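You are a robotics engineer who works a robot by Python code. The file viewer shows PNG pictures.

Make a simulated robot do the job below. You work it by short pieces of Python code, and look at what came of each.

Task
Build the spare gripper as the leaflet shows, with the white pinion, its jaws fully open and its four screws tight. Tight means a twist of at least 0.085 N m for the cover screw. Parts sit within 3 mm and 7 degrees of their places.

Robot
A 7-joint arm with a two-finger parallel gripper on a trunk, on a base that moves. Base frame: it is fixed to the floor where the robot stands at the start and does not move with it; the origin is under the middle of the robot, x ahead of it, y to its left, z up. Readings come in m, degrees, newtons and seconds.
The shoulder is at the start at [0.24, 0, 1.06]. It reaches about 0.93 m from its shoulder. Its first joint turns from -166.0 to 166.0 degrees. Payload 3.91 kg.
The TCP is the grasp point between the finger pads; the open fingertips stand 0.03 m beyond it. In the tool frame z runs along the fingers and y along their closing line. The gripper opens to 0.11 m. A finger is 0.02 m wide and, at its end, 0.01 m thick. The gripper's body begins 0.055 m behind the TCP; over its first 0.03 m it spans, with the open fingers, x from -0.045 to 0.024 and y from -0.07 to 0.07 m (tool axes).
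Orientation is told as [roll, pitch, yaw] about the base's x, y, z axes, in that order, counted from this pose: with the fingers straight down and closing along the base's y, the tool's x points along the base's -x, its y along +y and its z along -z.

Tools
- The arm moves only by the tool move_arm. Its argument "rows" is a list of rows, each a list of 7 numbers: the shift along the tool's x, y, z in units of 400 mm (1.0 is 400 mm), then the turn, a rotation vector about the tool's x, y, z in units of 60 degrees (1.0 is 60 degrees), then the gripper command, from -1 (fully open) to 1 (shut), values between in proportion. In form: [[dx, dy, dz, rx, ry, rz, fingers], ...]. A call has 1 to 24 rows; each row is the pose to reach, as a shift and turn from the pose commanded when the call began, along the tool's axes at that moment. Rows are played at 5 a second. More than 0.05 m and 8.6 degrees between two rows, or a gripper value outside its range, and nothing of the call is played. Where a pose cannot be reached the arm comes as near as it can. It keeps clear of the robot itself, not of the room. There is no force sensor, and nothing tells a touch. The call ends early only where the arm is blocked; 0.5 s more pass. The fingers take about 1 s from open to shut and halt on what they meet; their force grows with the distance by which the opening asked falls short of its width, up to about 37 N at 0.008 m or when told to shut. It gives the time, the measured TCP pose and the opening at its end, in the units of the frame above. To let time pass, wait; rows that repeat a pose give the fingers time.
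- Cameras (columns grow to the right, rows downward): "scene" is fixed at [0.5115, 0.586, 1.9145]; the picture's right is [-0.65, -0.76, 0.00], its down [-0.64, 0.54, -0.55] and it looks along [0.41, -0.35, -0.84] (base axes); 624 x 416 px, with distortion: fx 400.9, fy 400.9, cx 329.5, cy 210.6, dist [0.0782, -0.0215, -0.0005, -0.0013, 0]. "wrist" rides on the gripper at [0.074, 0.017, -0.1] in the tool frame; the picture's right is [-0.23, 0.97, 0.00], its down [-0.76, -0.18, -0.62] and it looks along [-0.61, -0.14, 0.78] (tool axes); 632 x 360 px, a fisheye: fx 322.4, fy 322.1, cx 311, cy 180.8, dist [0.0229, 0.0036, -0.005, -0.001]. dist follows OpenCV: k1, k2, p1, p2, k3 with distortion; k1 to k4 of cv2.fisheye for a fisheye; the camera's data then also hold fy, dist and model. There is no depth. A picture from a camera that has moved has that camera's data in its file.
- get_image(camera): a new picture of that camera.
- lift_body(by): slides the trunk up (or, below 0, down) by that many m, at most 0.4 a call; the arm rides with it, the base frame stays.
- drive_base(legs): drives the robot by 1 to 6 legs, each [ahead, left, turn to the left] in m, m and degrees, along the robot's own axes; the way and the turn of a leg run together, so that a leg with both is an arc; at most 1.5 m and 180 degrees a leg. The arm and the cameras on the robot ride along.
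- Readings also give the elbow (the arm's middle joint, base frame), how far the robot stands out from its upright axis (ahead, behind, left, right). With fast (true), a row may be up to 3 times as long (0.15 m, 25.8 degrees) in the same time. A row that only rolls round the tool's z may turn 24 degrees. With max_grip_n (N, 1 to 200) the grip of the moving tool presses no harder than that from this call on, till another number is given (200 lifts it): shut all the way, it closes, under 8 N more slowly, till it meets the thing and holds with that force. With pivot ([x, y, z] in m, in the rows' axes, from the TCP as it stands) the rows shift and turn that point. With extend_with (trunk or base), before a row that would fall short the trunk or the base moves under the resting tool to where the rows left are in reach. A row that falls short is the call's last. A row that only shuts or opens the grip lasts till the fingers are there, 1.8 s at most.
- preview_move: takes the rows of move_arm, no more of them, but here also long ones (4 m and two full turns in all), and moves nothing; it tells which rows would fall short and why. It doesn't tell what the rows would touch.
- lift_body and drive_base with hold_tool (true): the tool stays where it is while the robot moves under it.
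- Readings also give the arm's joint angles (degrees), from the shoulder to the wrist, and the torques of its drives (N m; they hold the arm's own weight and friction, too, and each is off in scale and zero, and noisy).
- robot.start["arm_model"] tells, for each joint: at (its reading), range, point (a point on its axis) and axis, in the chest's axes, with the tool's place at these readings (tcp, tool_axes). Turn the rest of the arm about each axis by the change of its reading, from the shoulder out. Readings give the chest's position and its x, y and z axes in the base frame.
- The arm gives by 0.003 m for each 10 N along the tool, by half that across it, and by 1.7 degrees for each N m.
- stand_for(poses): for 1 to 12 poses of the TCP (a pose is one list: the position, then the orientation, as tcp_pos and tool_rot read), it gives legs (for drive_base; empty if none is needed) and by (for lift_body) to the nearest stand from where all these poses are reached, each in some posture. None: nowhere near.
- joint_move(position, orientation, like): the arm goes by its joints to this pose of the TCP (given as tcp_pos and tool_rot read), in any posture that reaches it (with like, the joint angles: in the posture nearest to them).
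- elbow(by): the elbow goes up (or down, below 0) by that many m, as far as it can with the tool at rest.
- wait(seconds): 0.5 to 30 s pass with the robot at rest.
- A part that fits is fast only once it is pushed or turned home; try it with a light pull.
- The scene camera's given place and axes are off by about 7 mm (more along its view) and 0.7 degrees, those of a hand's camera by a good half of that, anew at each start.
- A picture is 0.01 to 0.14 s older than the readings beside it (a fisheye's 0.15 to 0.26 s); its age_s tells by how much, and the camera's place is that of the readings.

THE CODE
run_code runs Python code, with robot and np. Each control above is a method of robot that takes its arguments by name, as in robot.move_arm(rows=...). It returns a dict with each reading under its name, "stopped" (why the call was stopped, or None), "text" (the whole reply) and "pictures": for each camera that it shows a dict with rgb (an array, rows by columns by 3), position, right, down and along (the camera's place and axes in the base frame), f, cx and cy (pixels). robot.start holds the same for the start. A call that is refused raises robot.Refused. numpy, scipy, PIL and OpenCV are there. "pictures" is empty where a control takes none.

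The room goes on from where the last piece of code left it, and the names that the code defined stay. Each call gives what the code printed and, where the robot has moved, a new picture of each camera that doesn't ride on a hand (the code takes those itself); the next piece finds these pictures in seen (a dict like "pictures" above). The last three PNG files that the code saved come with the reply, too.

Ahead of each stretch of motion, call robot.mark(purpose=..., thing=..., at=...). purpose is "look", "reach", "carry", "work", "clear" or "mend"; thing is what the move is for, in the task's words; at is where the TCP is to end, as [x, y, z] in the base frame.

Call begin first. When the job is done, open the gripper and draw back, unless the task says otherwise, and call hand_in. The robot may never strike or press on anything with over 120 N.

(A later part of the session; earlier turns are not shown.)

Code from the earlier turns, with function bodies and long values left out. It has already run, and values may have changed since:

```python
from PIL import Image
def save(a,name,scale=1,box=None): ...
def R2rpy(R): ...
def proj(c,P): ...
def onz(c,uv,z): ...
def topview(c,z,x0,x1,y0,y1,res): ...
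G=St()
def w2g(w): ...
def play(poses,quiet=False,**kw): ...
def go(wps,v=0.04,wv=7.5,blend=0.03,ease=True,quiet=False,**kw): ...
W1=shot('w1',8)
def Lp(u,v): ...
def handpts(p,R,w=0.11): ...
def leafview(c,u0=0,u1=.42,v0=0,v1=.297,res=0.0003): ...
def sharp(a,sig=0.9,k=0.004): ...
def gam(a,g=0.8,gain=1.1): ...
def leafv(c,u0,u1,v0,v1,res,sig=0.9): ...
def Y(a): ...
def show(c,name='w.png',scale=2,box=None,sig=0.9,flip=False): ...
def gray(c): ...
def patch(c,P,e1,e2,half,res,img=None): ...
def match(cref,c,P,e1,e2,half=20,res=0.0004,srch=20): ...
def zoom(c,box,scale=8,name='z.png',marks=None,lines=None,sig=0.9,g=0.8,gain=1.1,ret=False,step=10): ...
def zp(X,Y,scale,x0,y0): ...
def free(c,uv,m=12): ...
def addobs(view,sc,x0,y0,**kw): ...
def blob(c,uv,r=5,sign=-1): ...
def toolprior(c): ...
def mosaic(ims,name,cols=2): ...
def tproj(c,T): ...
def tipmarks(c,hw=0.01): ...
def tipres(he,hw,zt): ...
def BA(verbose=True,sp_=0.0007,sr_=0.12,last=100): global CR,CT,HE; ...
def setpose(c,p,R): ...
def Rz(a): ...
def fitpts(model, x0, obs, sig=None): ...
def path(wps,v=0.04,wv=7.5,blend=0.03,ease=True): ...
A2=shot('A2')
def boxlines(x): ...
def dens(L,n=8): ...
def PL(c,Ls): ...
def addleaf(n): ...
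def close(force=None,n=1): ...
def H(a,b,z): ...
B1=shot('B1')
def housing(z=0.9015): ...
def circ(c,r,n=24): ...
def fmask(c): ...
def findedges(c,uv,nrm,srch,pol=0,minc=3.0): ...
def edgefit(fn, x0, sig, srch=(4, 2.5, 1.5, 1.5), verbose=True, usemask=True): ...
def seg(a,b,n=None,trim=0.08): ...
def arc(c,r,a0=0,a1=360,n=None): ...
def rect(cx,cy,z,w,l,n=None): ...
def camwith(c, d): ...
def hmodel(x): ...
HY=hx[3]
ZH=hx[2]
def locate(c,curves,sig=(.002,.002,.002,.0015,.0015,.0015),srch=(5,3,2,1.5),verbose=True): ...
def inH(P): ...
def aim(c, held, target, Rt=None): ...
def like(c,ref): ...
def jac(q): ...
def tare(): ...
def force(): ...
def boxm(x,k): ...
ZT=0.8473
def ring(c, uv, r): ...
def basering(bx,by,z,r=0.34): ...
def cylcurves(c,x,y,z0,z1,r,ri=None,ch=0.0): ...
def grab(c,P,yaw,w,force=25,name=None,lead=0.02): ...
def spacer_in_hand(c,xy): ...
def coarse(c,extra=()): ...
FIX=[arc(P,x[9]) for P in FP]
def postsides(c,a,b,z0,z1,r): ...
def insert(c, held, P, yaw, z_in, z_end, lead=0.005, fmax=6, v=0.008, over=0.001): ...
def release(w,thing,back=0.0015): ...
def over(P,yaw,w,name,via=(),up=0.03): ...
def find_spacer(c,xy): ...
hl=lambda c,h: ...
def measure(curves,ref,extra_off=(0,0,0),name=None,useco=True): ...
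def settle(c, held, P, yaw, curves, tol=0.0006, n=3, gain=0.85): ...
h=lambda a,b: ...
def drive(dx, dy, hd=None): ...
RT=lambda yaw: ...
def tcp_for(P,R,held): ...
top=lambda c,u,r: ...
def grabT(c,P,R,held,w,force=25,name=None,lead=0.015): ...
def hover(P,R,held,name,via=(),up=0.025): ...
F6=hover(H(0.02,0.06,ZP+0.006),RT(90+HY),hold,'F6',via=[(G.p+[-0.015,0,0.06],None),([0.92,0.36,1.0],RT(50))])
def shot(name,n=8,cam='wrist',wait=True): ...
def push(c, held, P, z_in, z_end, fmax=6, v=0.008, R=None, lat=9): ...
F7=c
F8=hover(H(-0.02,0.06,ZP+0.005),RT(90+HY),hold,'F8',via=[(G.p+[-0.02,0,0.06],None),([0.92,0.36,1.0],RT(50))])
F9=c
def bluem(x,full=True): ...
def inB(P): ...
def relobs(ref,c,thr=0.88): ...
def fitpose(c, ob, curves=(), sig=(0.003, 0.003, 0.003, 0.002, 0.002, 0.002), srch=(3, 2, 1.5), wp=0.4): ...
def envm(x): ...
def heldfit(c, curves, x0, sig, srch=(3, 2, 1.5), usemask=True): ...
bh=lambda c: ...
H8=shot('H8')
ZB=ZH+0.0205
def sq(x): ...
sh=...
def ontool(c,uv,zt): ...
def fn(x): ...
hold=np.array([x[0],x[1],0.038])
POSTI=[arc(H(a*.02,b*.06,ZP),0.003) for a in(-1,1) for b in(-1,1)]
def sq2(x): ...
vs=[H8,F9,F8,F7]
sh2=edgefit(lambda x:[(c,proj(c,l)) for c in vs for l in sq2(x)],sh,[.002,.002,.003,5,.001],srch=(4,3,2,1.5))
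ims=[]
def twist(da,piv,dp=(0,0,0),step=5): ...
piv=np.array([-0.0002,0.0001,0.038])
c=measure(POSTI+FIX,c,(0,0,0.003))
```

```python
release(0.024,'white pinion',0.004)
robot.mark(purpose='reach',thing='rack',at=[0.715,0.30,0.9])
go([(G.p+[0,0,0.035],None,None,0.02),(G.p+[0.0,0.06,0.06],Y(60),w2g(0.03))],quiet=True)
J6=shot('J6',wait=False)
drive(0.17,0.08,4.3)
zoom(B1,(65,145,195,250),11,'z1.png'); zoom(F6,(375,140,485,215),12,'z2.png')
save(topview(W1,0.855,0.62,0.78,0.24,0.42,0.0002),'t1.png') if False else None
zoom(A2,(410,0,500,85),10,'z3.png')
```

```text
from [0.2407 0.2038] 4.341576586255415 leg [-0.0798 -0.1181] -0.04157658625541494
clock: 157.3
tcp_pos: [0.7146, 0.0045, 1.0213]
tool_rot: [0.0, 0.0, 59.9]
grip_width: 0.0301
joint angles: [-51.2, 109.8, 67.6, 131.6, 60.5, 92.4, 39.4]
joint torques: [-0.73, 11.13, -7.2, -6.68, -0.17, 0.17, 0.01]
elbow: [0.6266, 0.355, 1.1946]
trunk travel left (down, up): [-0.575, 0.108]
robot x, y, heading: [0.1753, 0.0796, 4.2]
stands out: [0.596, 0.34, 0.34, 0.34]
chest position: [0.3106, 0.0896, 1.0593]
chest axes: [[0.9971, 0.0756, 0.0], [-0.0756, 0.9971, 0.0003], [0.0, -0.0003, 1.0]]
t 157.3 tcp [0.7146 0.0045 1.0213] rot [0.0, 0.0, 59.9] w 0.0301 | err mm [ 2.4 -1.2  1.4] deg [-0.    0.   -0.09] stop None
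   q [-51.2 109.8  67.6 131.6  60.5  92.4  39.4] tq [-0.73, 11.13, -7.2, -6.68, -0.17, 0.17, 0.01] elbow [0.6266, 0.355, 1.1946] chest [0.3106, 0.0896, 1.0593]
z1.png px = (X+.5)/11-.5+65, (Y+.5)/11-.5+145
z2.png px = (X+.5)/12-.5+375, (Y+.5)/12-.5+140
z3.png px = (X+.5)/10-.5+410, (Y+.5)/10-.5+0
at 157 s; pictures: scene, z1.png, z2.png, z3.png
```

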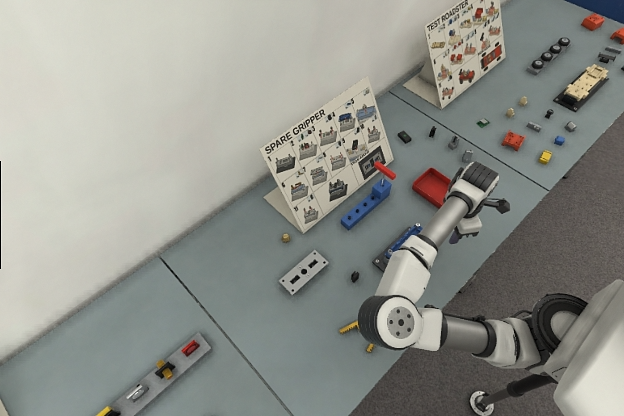

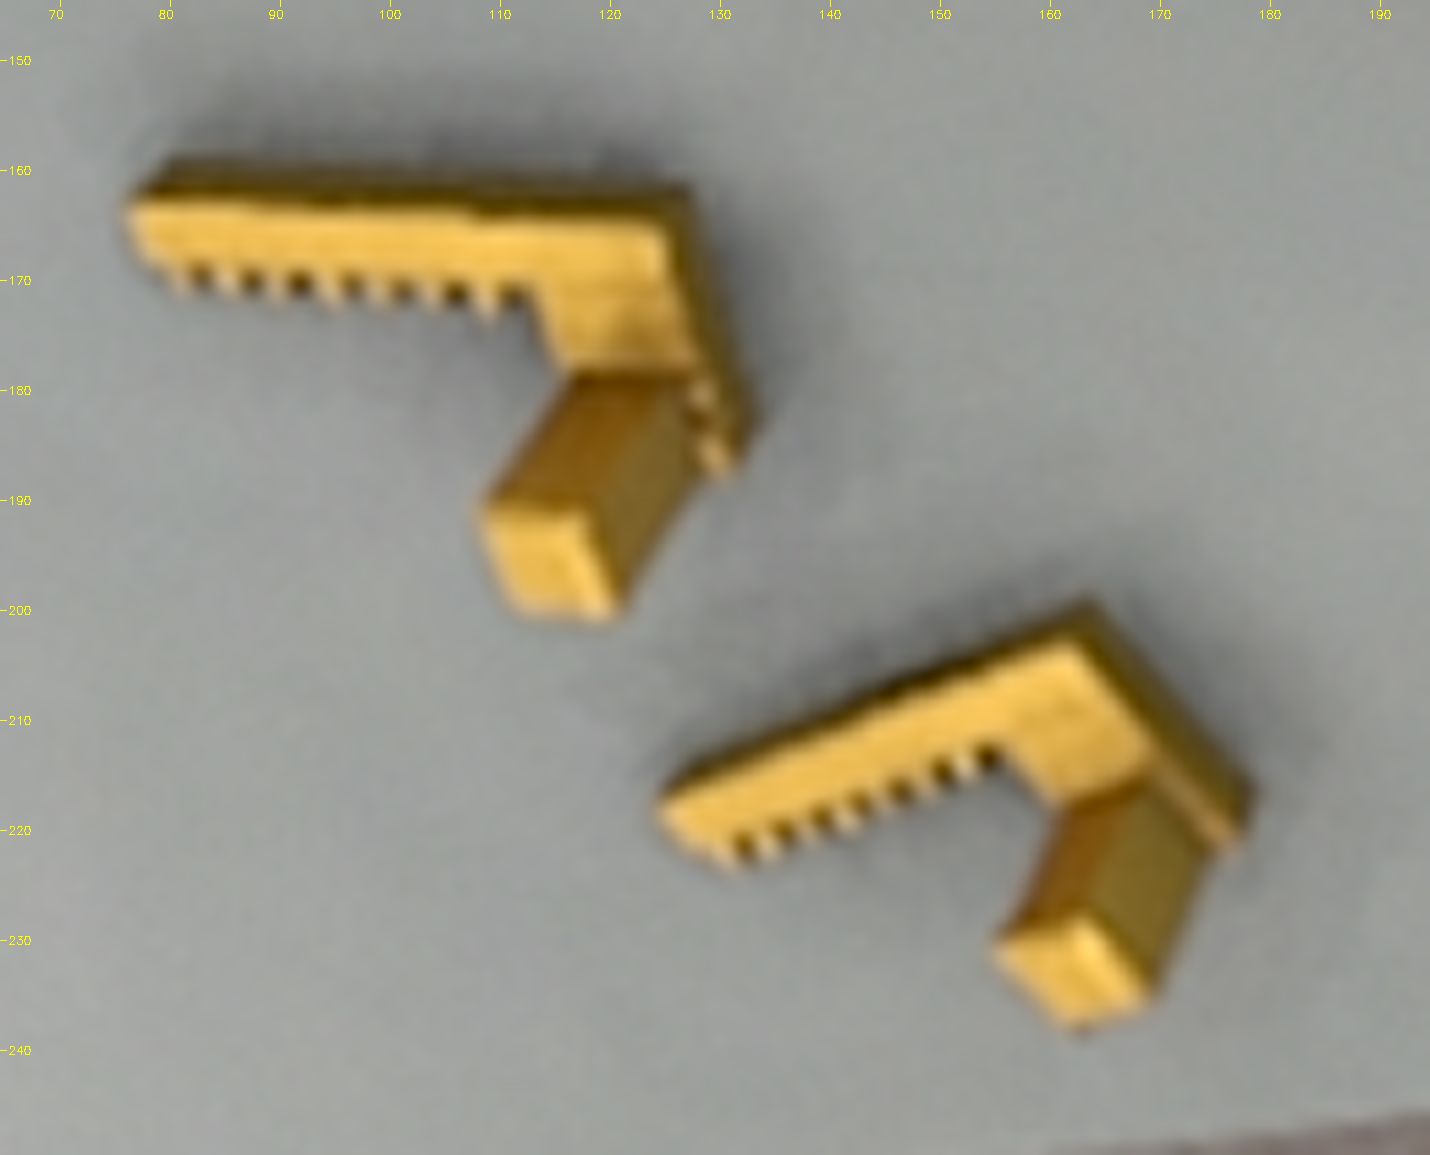

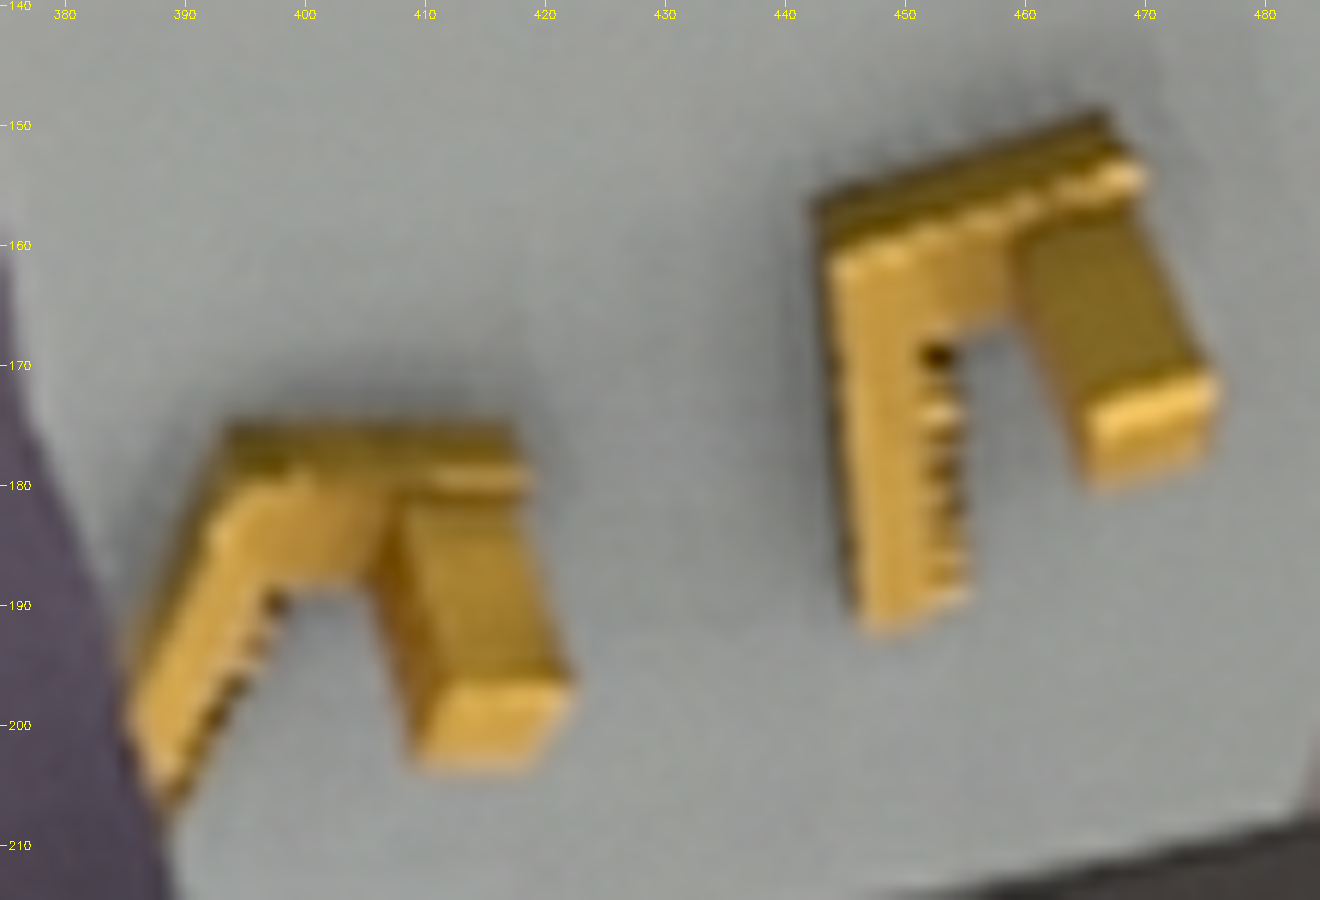

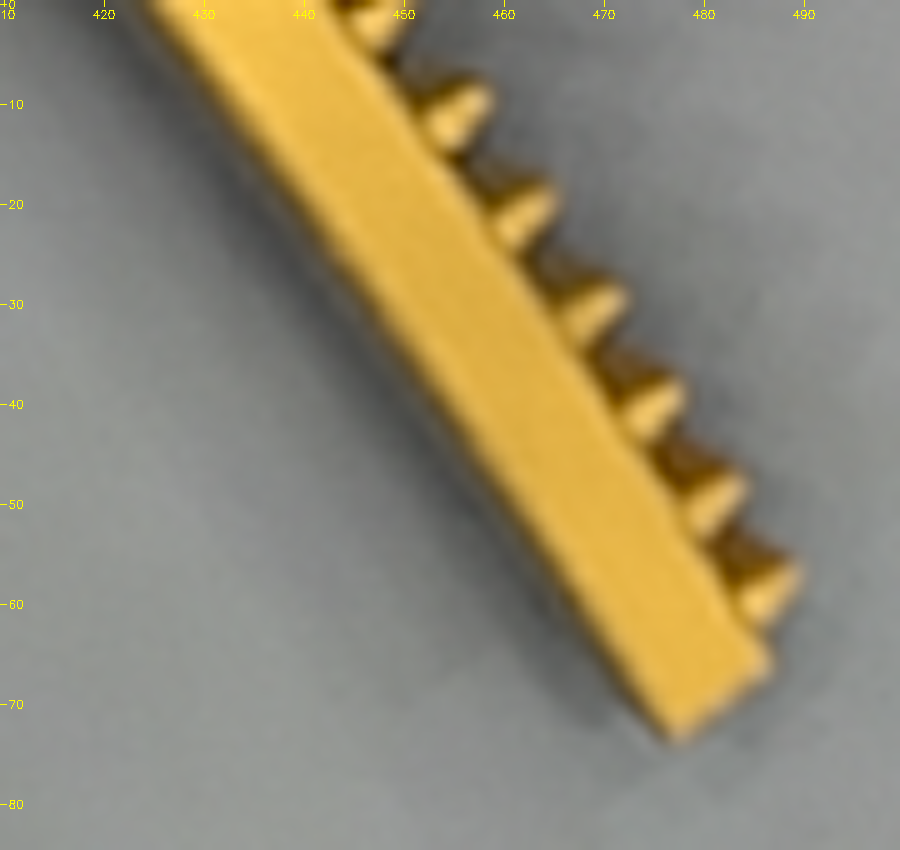

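```python
def rackpt(s,k):
    xb,xf,yo,yi,wb,yL,t,px,py,hp=s
    return np.array(dict(b_o0=(xb,-yo,0),b_o1=(xb,-yo,t),b_e0=(xb,yL,0),b_e1=(xb,yL,t),i_e1=(xb-wb,yL,t),f_o0=(-xf,-yo,0),f_o1=(-xf,-yo,t),n_i1=(xb-wb,yi,t),
        p_bo=(px,-py,hp),p_bi=(px,py,hp),p_fo=(-px,-py,hp),p_fi=(-px,py,hp),q_bo=(px,-py,t),q_bi=(px,py,t),q_fo=(-px,-py,t))[k])
def rm(x,k):
    o=x[3*k[0]:3*k[0]+3]; return np.array([o[0],o[1],ZT])+Rz(o[2])@rackpt(x[6:],k[1])
o=[(B1,(0,k),zp(*u,11,65,145)) for k,u in dict(b_o0=(692,184),b_o1=(664,222),b_e0=(168,155),b_e1=(122,205),i_e1=(150,267),f_o0=(765,420),f_o1=(738,478),p_bo=(586,510),p_bi=(478,503),p_fo=(620,622),p_fi=(512,613),q_bi=(570,372)).items()]
o+=[(B1,(1,k),zp(*u,11,65,145)) for k,u in dict(b_o0=(1093,592),b_o1=(1070,640),b_e1=(652,805),f_o0=(1262,790),f_o1=(1240,852),p_bo=(1090,912),p_bi=(988,948),p_fo=(1165,995),p_fi=(1072,1040)).items()]
o+=[(F6,(0,k),zp(*u,12,375,140)) for k,u in dict(b_o0=(228,420),f_o0=(515,422),f_o1=(535,472),p_bo=(445,680),p_fo=(580,680),p_fi=(530,773),p_bi=(408,773)).items()]
o+=[(F6,(1,k),zp(*u,12,375,140)) for k,u in dict(b_o0=(808,200),b_o1=(832,260),f_o0=(1107,103),f_o1=(1148,165),p_bo=(1085,403),p_fo=(1220,368),p_fi=(1205,460),p_bi=(1090,493),b_e1=(858,640)).items()]
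o+=[(A2,(0,k),zp(*u,10,410,0)) for k,u in dict(b_e1=(676,745),i_e1=(775,663)).items()]
rk=fitpts(rm,[0.715,0.30,-12,0.655,0.27,15,.021,.007,.0075,.0075,.008,.058,.008,.006,.005,.033],o)
```

```text
code17:68: RuntimeWarning: invalid value encountered in sqrt
  r=least_squares(f,x0,x_scale='jac'); sd=np.sqrt(np.diag(np.linalg.pinv(r.jac.T@r.jac)))
fit [    0.7094     0.3136   -12.385      0.6536     0.283     13.8199     0.022      0.0068     0.0082 98682.9676     0.0072     0.0562     0.0076     0.0061
     0.0065     0.0287] 
 sd [0.0002 0.0004 0.2349 0.0003 0.0004 0.3212 0.0003 0.0003 0.0004    nan 0.0003 0.0004 0.0002 0.0001 0.0001 0.0003] 
 res px [-0.2 -0.5 -0.9  0.5 -1.3  0.3 -0.7 -0.1 -1.1 -0.2  0.2  0.5 -0.3 -0.2  0.2  0.3 -0.8  0.1  0.7 -0.5 -0.2 -0.6 -0.1 -1.1  0.2 -0.3 -0.1  0.1 -0.6 -0.   0.4
 -0.   0.4 -0.8 -0.4  0.2  0.2 -0.2 -0.   0.3 -0.3 -1.1 -0.2 -0.4  0.  -0.5  0.1  0.8  1.1  0.3  0.2  0.1  0.3 -0.7  0.3 -0.5  0.1 -0.6  0.4 -0.1  0.4  0.1
 -0.5  0.3  0.2  0.6  0.   0.2  0.9 -0.3 -0.3  0.2  0.5  0.2 -0.4 -0.8 -0.2 -0.7]
at 157 s; pictures: none, as the robot has not moved
```

```python
OFF=np.array([0.003,-0.0005,0.0])
robot.mark(purpose='reach',thing='rack',at=[rk[3],rk[4],0.889])
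via=[([0.69,0.17,1.0],Y(130),w2g(0.028))]
K1=over([rk[3]+0.003,rk[4],0.925],180+rk[5],0.028,'K1',via=via,up=0.025)
RS=rk[6:].copy(); RS[3]=0.008
def rackc(s):
    xb,xf,yo,yi,wb,yL,t,px,py,hp=s
    return [seg((xb,-yo,0),(xb,yL,0),16),seg((xb,-yo,t),(xb,yL,t),16),seg((xb,yL,t),(xb-wb,yL,t),4,.2),seg((xb,-yo,t),(px,-yo,t),6),
            *[l+[0,0,0] for l in rect(0,0,hp,2*px,2*py,5)],seg((xb-wb-0.0045,yi,t),(px,yi,t),3)]
def rackw(o,s,z=ZT): return [np.array([o[0],o[1],z])+l@Rz(o[2]).T for l in rackc(s)]
zoom(K1,(140,0,380,200),6,'z1.png',lines=[proj(K1,l) for l in rackw(rk[3:6],RS)+rackw(rk[:3],RS)])
```

```text
t 162.0 tcp [0.6561 0.2821 0.9264] rot [0.1, -0.2, -166.4] w 0.0283 | err mm [ 2.5 -1.4  1.4] deg [-0.14  0.17 -0.22] stop None
   q [-105.4  109.    82.4  139.2   71.6   80.6  -42.7] tq [-1.15, 11.73, -7.38, -5.11, -0.16, 0.28, 0.03] elbow [0.3287, 0.4275, 1.1809] chest [0.3104, 0.0886, 1.0582]
z1.png px = (X+.5)/6-.5+140, (Y+.5)/6-.5+0
at 163 s; pictures: scene, z1.png
```

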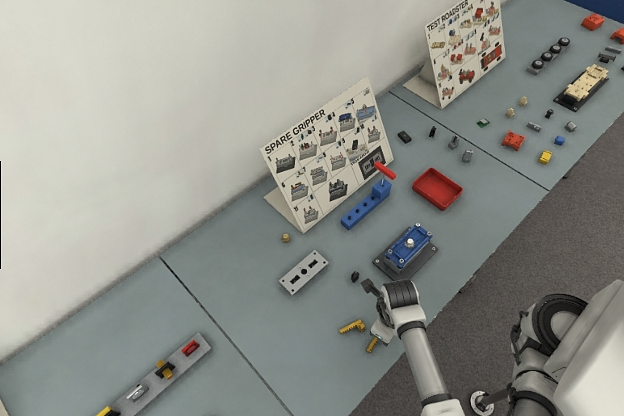

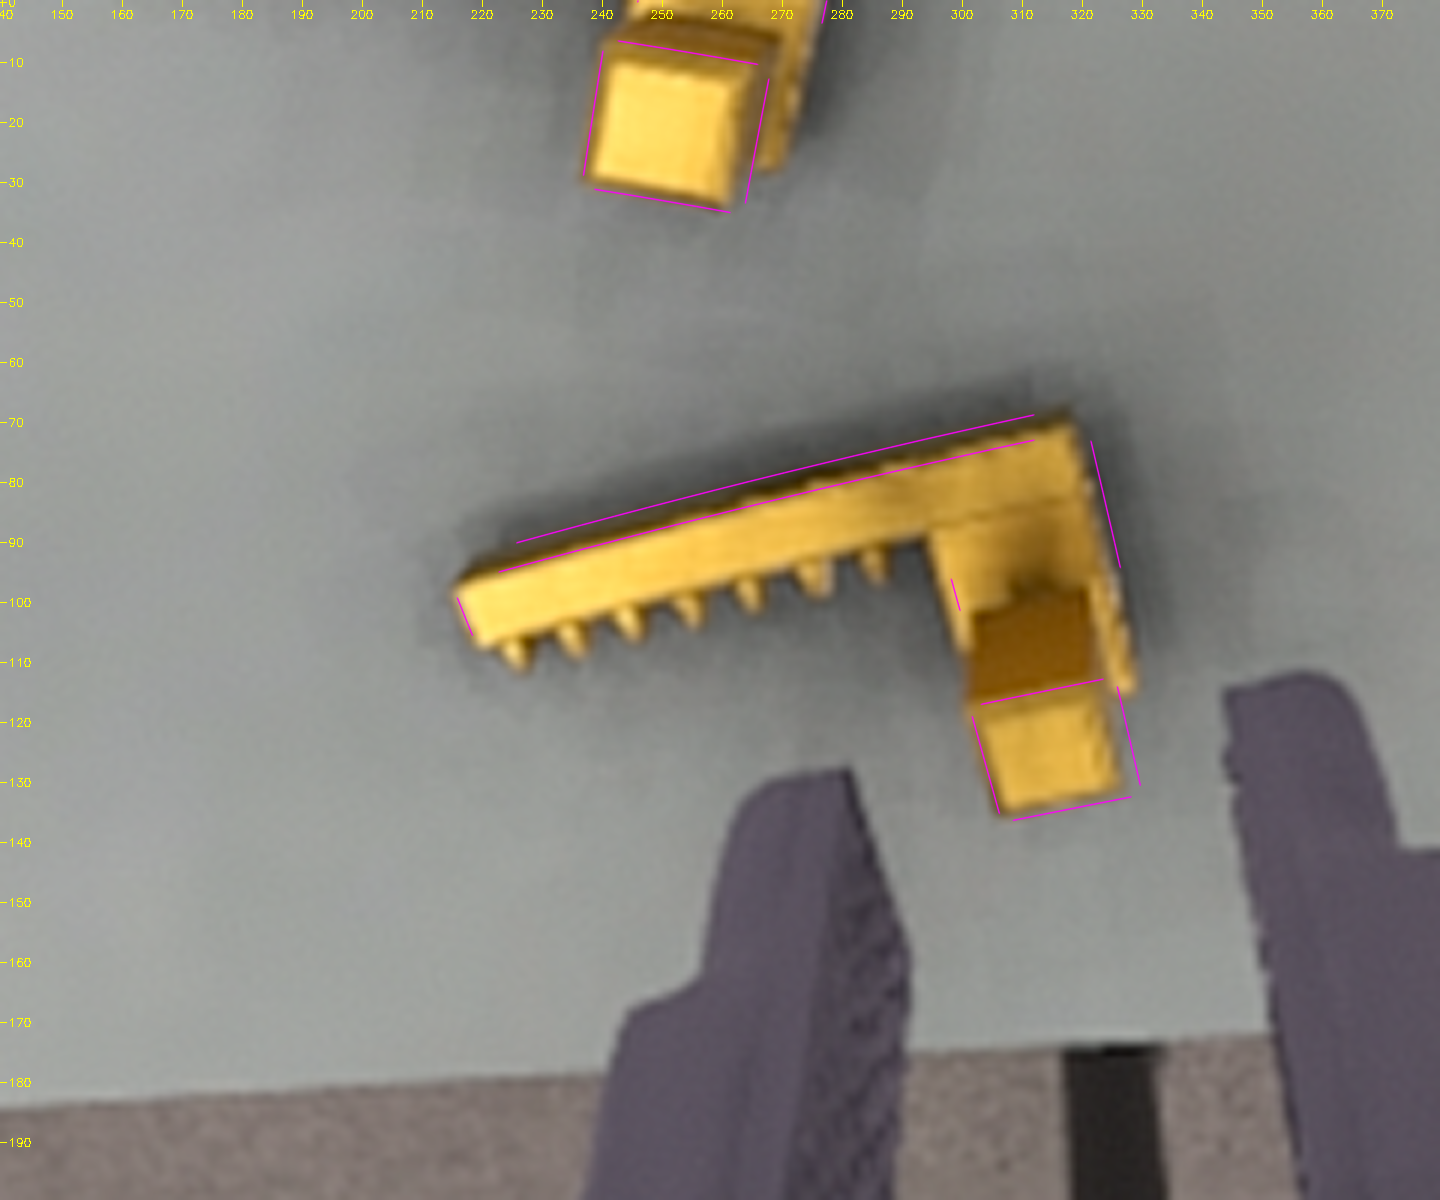

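```python
def rackc(s):
    xb,xf,yo,yi,wb,yL,t,px,py,hp=s
    return [seg((xb,-yo,t),(xb,yL,t),20),seg((xb,yL,t),(xb-wb,yL,t),4,.2),seg((xb,-yo,t),(px,-yo,t),7),seg((xb-wb-0.001,yi,t),(px,yi,t),5),
            *rect(0,0,hp,2*px,2*py,5),seg((px,-py,t),(px,-py,hp),6),seg((px,py,t),(px,py,hp),6),seg((0,-yo,t),(-xf,-yo,t),3)]
x=edgefit(lambda x:[(K1,proj(K1,l)) for l in rackw(x[:3],x[3:])],np.r_[rk[3:6]+[0,0.0008,0],RS*[1,1,1,1,1,1,1,1,.9,1]],[.002,.002,2,.0005,.0005,.001,.002,.001,.001,.0002,.0005,.001,.0007],srch=(3,2,1.5))
r2=x[:3]; RS=x[3:]
def inR(P,o): return Rz(-o[2])@(P-np.array([o[0],o[1],ZT]))
tp=onz(K1,[zp(*u,6,140,0) for u in[(521,672),(577,657),(637,641),(695,627),(756,612),(820,596),(880,584)]],ZT+0.0076); tp=np.array([inR(p_,r2) for p_ in tp]); print(tp*1e3,np.polyfit(range(7),tp[:,1]*1e3,1))
zoom(K1,(200,55,350,150),10,'z1.png',lines=[proj(K1,l) for l in rackw(r2,RS)])
```

```text
edgefit n=70 med 0.20 px
  x [ 0.6541  0.284  14.8642  0.0218  0.0068  0.008   0.008   0.0072  0.0548  0.0076  0.0056  0.0058  0.0285] 
 sd [0.0003 0.0001 0.1977 0.0003 0.0005 0.0001 0.0001 0.001  0.0002 0.0002 0.0001 0.0001 0.0006]
[[11.0961 51.6899  7.6   ]
 [11.0407 45.4745  7.6   ]
 [11.0098 38.9448  7.6   ]
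 [10.8627 32.7966  7.6   ]
 [10.7738 26.4199  7.6   ]
 [10.7473 19.8174  7.6   ]
 [10.4522 13.795   7.6   ]] [-6.3401 51.7258]
z1.png px = (X+.5)/10-.5+200, (Y+.5)/10-.5+55
at 163 s; pictures: z1.png
```

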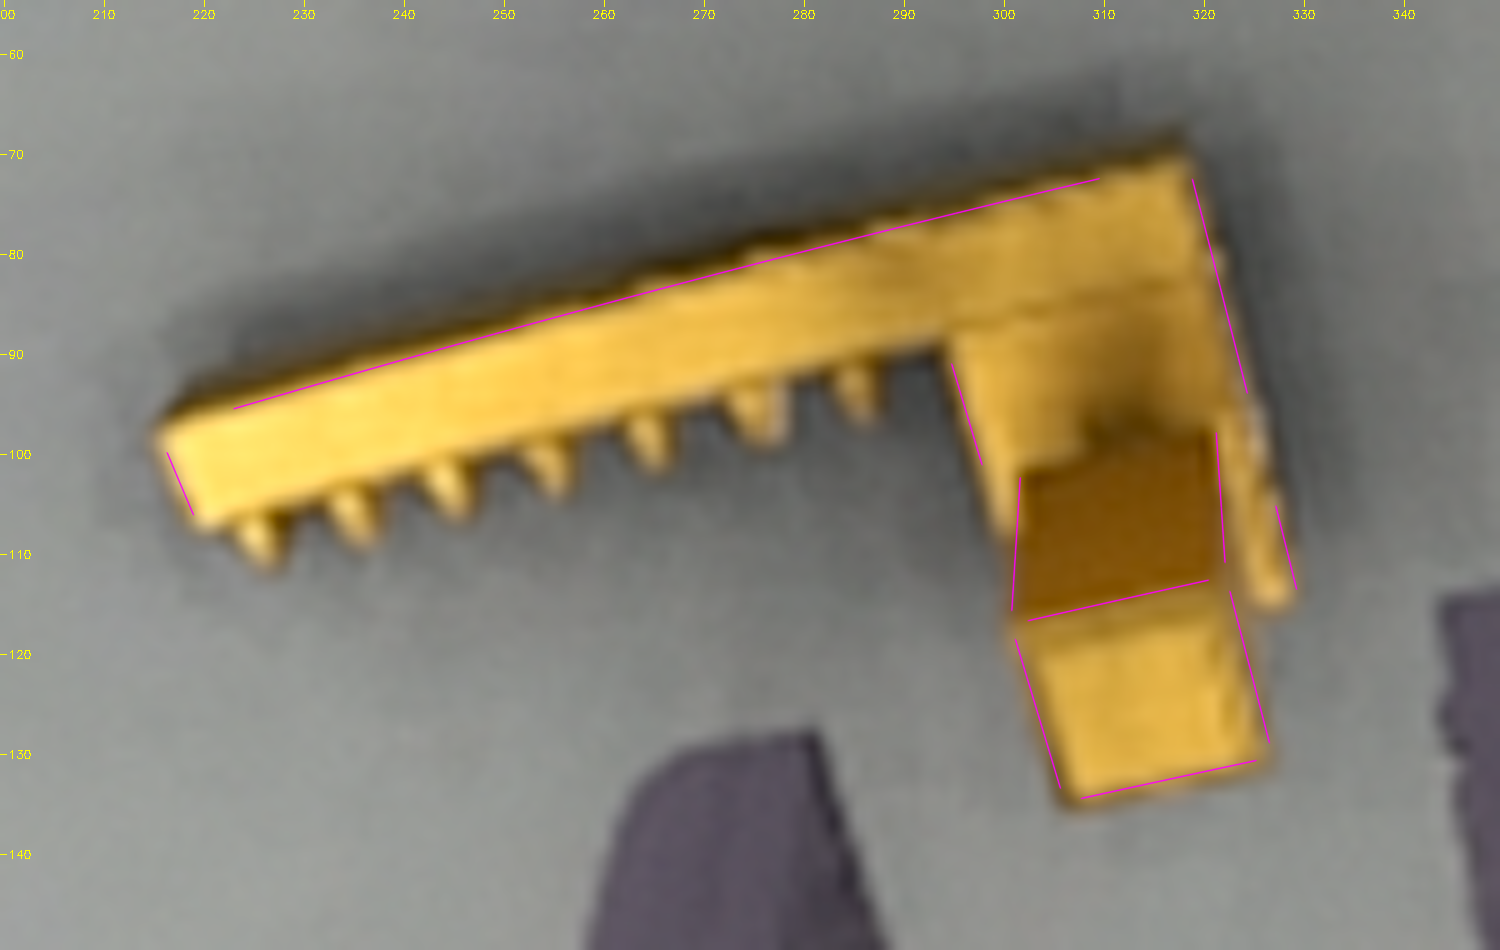

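```python
def rack_in_hand(c,o):
    cv=rackc(RS); cv=[cv[0],cv[1],cv[2][:4],cv[3][:3],cv[4],cv[6]]
    x=edgefit(lambda x:[(c,proj(c,np.array([x[0],x[1],ZT+x[3]])+l@Rz(x[2]).T)) for l in cv],list(o)+[0],[.002,.002,2,.0015],srch=(4,3,2,1.5))
    hp=c['R'].T@(np.array([x[0],x[1],ZT+x[3]])-c['p']); dy=x[2]+180-R2rpy(c['R'])[2]; dy=(dy+180)%360-180
    print('rack foot in tool',hp,'yaw rel',dy); return hp,dy,zoom(c,(170,70,370,200),7,ret=True,lines=[proj(c,np.array([x[0],x[1],ZT+x[3]])+l@Rz(x[2]).T) for l in cv])
K2=grab(K1,[r2[0],r2[1],ZT+0.0115+0.03],180+r2[2],0.026,force=30,name='K2',lead=0.022)
hold,dy,im=rack_in_hand(K2,r2); Image.fromarray(im).save('z1.png')
YR=0.0421
robot.mark(purpose='carry',thing='rack',at=list(H(0,-YR,ZB+0.042)))
K3=hover(H(0,-YR,ZB+0.014),180+HY-dy,hold,'K3',via=[(G.p+[0,0,0.07],None,None,0.03),(H(-0.03,0.06,1.015),None)],up=0.03)
coarse(K3); zoom(K3,(90,0,450,240),4.4,'z2.png',lines=[proj(K3,l) for l in POSTI+FIX])
```

```text
t 165.1 tcp [0.652  0.2815 0.89  ] rot [0.0, -0.3, -165.4] w 0.0114 | err mm [ 0.9 -3.   1.2] deg [-0.08  0.29 -0.26] stop None
   q [-104.5  107.4   88.8  140.8   77.7   77.5  -45.3] tq [-0.7, 11.63, -7.07, -4.66, -0.1, 0.2, 0.0] elbow [0.3297, 0.4331, 1.1641] chest [0.3102, 0.0886, 1.0582]
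edgefit n=34 med 0.13 px
  x [ 0.6552  0.2837 15.7563  0.0013] 
 sd [0.0002 0.0001 0.1709 0.0003]
rack foot in tool [0.001  0.0005 0.0402] yaw rel 0.8920953106932075
t 168.8 tcp [0.7842 0.0299 0.9782] rot [0.1, 0.0, -176.5] w 0.0113 | err mm [ 0.8 -0.3  3.5] deg [-0.1  -0.01 -0.08] stop None
   q [-51.4 109.3  79.7 124.1  68.3  87.2 -73.1] tq [-1.08, 12.64, -8.42, -5.63, -0.03, 0.11, -0.03] elbow [0.6291, 0.3583, 1.1876] chest [0.3095, 0.0894, 1.0615]
coarse 2 [0.4442 0.2412 1.2994] [ 0.2 -0.1 -0.2  0.1]
z2.png px = (X+.5)/4.4-.5+90, (Y+.5)/4.4-.5+0
at 169 s; pictures: scene, z1.png, z2.png
```

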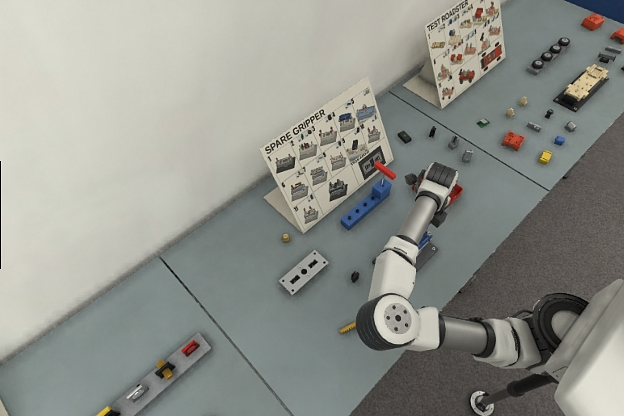

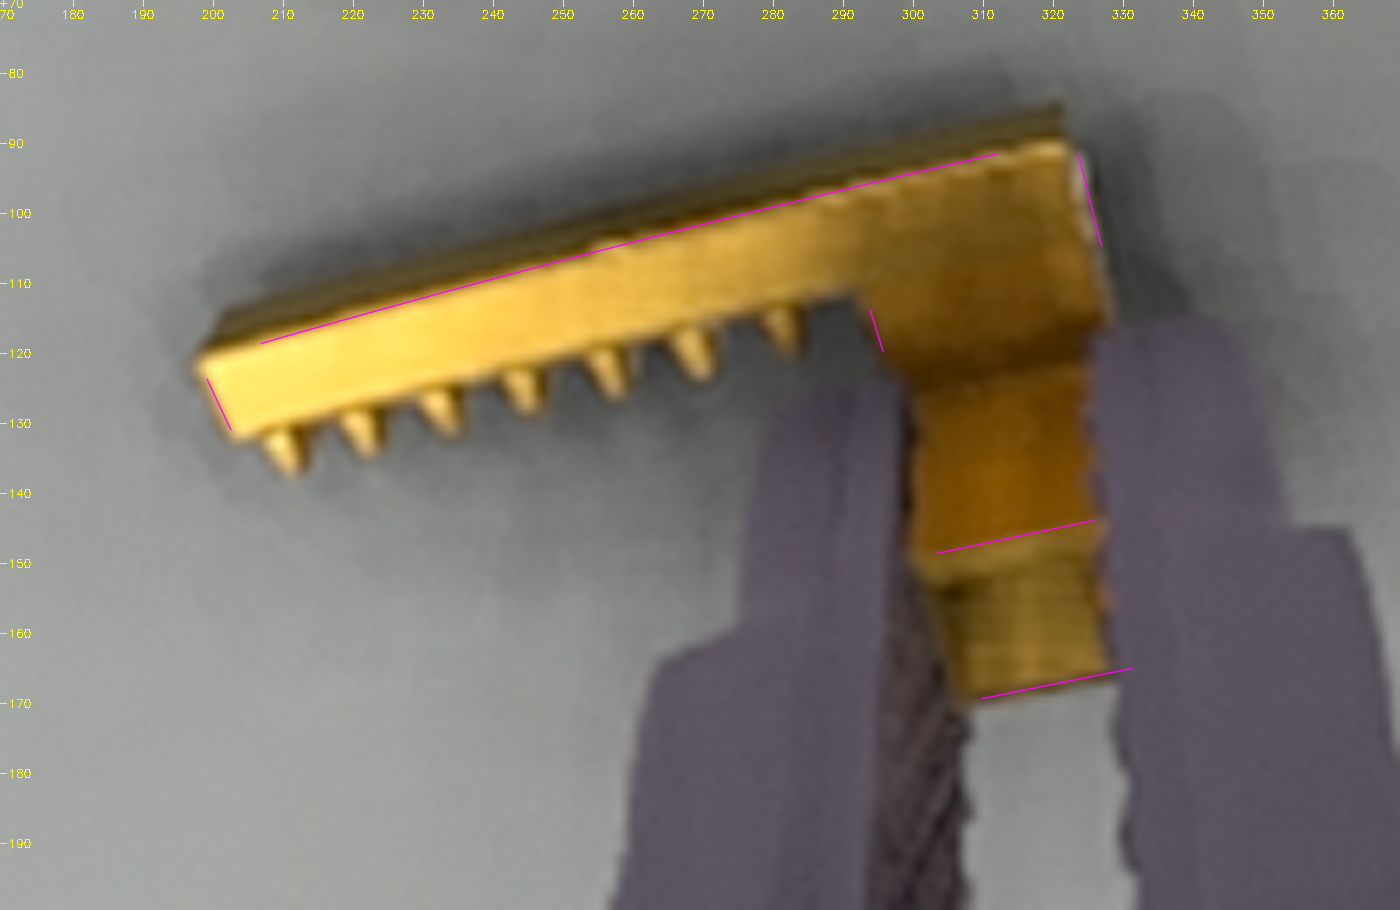

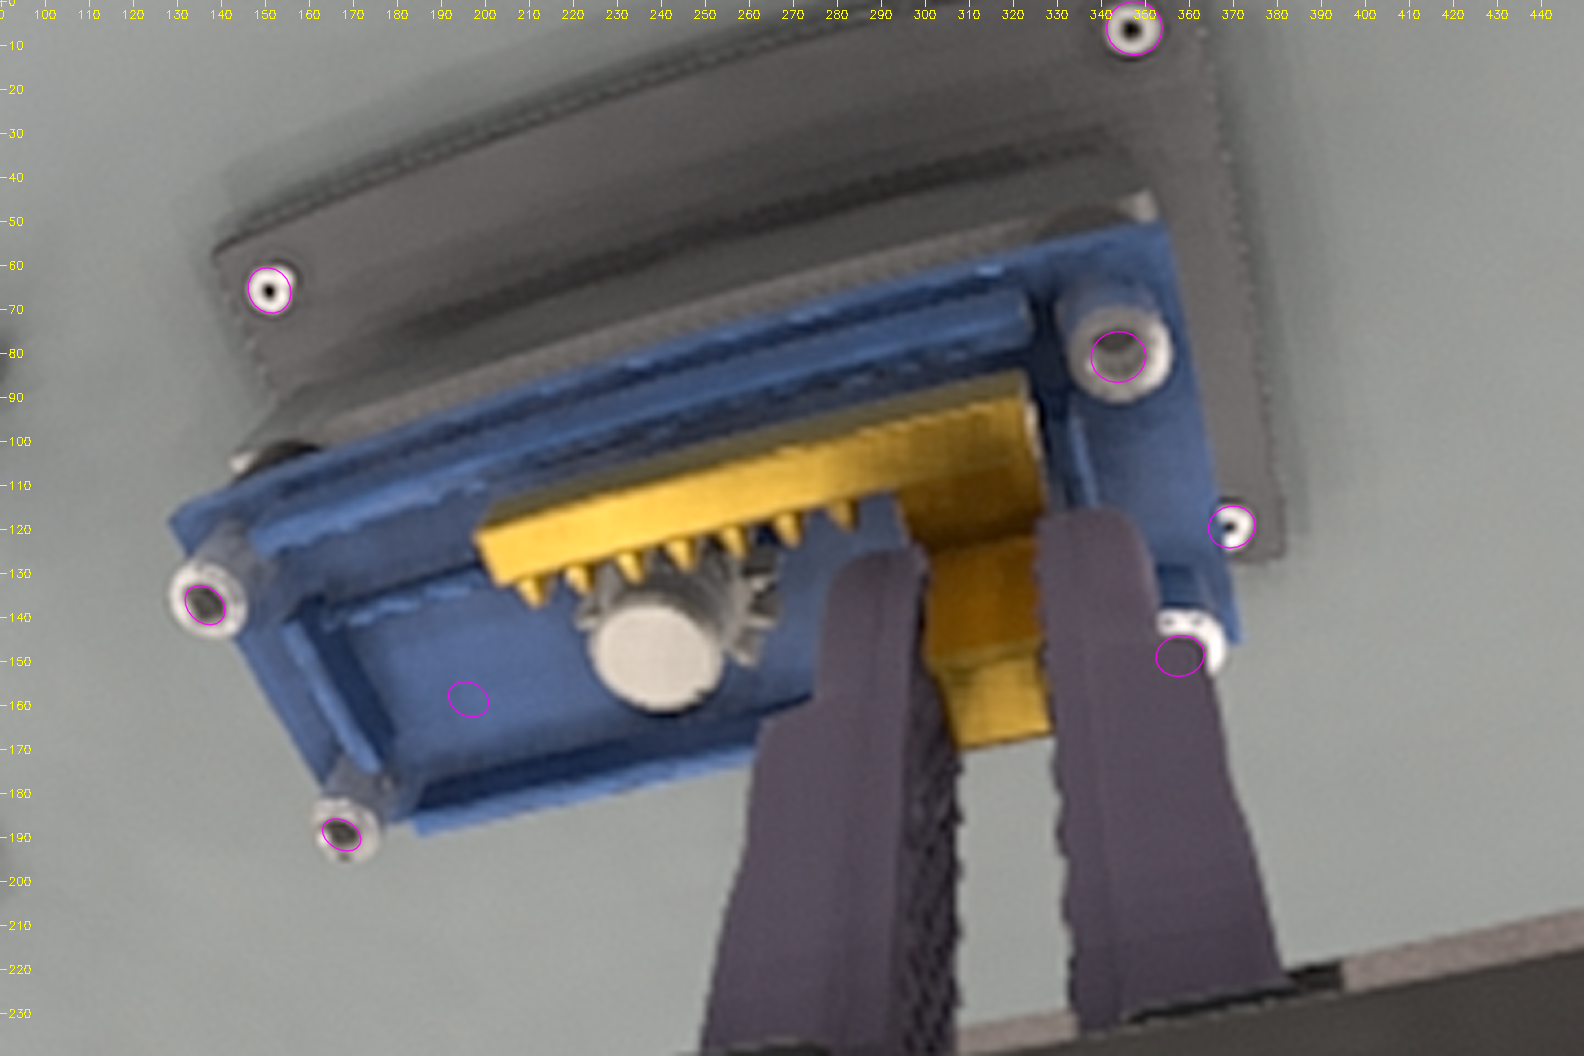

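```python
L3_=[POSTI[1],POSTI[2],POSTI[3],FIX[2],FIX[3]]
locate(K3,L3_,srch=(3,2,1.5))
def teeth(c,z):
    out=[]
    g=c['f32'][...,0]-c['f32'][...,2]
    # across the teeth at mid height, and along the root line
    for k in range(7):
        pass
    return out
tp=ontool(K2,[zp(*u,7,170,70) for u in[(295,478),(374,458),(453,437),(533,417),(619,400),(705,381),(793,357)]],0.0402-0.0076)
print(tp*1e3,np.degrees(np.arctan(np.polyfit(tp[:,1],tp[:,0],1)[0])),np.polyfit(range(7),tp[:,1]*1e3,1))
for nm,us,z in[('bottom back',[(224,312),(1060,102)],0.0402),('top back',[(196,357),(1066,142)],0.0326),('root',[(232,440),(855,294)],0.0326)]:
    q=ontool(K2,[zp(*u,7,170,70) for u in us],z); print(nm,q*1e3,np.degrees(np.arctan((q[1,0]-q[0,0])/(q[1,1]-q[0,1]))))
print('pinion top',inH(onz(K3,zp(657,657,4.4,90,0),ZH+0.0424)))
def fn(x): return [(K3,proj(K3,arc(H(x[0],x[1],ZH+x[2]),x[3])))]
print(edgefit(fn,[0,0,0.0424,0.0077],[.001,.001,.0005,.0003],srch=(3,2,1.5)))
```

```text
edgefit n=93 med 0.33 px
  x [-0.0003  0.0003  0.     -0.0015 -0.0012 -0.0008] 
 sd [0.0001 0.0001 0.0002 0.001  0.001  0.0007]
tool at [0.7865 0.0302 0.9761] [   0.0913    0.0608 -176.4624] -cmd [3.1 0.1 1.3] [-0.09 -0.07 -0.05] -tcp [ 2.3  0.2 -2.2]
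[[ 11.0973 -51.419   32.6   ]
 [ 11.1412 -45.0392  32.6   ]
 [ 11.2893 -38.7997  32.6   ]
 [ 11.3695 -32.6713  32.6   ]
 [ 11.1481 -26.3428  32.6   ]
 [ 11.1118 -20.0852  32.6   ]
 [ 11.4462 -13.696   32.6   ]] 0.27696147782690717 [  6.2691 -51.3862]
bottom back [[ 22.0422 -54.9395  40.2   ]
 [ 22.5008   7.4615  40.2   ]] 0.421145288094893
top back [[ 22.2288 -54.6741  32.6   ]
 [ 22.5707   7.6642  32.6   ]] 0.3142923600437636
root [[ 15.2728 -54.7894  32.6   ]
 [ 15.0583  -8.3685  32.6   ]] -0.26470948560091906
pinion top [ 0.0007 -0.0007  0.0424]
edgefit n=19 med 0.19 px
  x [ 0.0006 -0.0002  0.0422  0.0071] 
 sd [0.0003 0.0002 0.0005 0.0001]
[ 0.0006 -0.0002  0.0422  0.0071]
at 169 s; pictures: none, as the robot has not moved
```

```python
hold=np.array([0.0005,0,0.0402]); RK=Y(180+HY-0.2); TG=H(0,-YR,ZB+0.0092)
c=settle(K3,hold,TG+[0,0,0.0025],RK,L3_,tol=0.0005,n=2)
a=zoom(c,(170,60,380,200),7,ret=True)
ok=push(c,hold,TG,ZB+0.005,ZB-0.0012,fmax=4,v=0.004)
K4=measure(L3_,c); print(inH(K4['p']+K4['R']@hold)); force()
mosaic([a,zoom(K4,(170,60,380,200),7,ret=True)],'z1.png',1)
```

```text
off mm [-0.29  1.03  3.65] deg [-0.09 -0.07 -0.74]
coarse 2 [ 0.5051 -1.4269 -0.2489] [-0.1  0.3  0.1 -0.3]
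tool at [0.7869 0.0284 0.9721] [   0.2359    0.0995 -175.8431] -cmd [ 3.1 -0.7  1.1] [-0.31 -0.18 -0.16] -tcp [ 2.3  0.5 -1.9]
  off mm [-0.04 -0.91 -0.29] deg [-0.23 -0.12 -0.12]
coarse 2 [0.7908 0.876  0.2491] [ 0.4 -1.1 -0.3  1.1]
tool at [0.7878 0.0292 0.9727] [  -0.1912    0.0796 -175.3894] -cmd [ 3.9 -0.5  1.4] [-0.12 -0.25  0.17] -tcp [ 1.5  1.2 -1.5]
  off mm [0.88 0.14 0.27] deg [ 0.2  -0.06  0.34]
   push N [ 0.2 -1.  -0.7] dtq [ 0.37  0.11  0.07  0.37  0.03 -0.22 -0.07]
t 173.2 tcp [0.7843 0.0292 0.9643] rot [-0.2, 0.2, -175.5] w 0.0113 | err mm [ 1.3 -0.3  6.1] deg [-0.1  -0.37  0.06] stop None
   q [-50.8 109.   81.8 124.9  70.1  85.9 -74.9] tq [-1.15, 11.0, -4.61, -3.35, -0.41, 0.39, 0.0] elbow [0.6316, 0.3563, 1.183] chest [0.3091, 0.0894, 1.0619]
   push N [ -2.    0.8 -11.2] dtq [-0.42 -1.55  3.85  2.51 -0.31  0.19 -0.03]
coarse 1 [-0.7881  1.6564  0.1902] [-0.  0.]
tool at [0.7855 0.0307 0.96  ] [  -0.2617    0.1508 -175.2329] -cmd [2.5 1.2 1.8] [-0.04 -0.31  0.33] -tcp [ 1.2  1.7 -4.3]
[-0.0012 -0.0403  0.0197]
   push N [-2.6 -1.9 -9.3] dtq [ 1.08 -1.16  3.1   2.2  -0.65 -0.28 -0.02]
at 174 s; pictures: scene, z1.png
```

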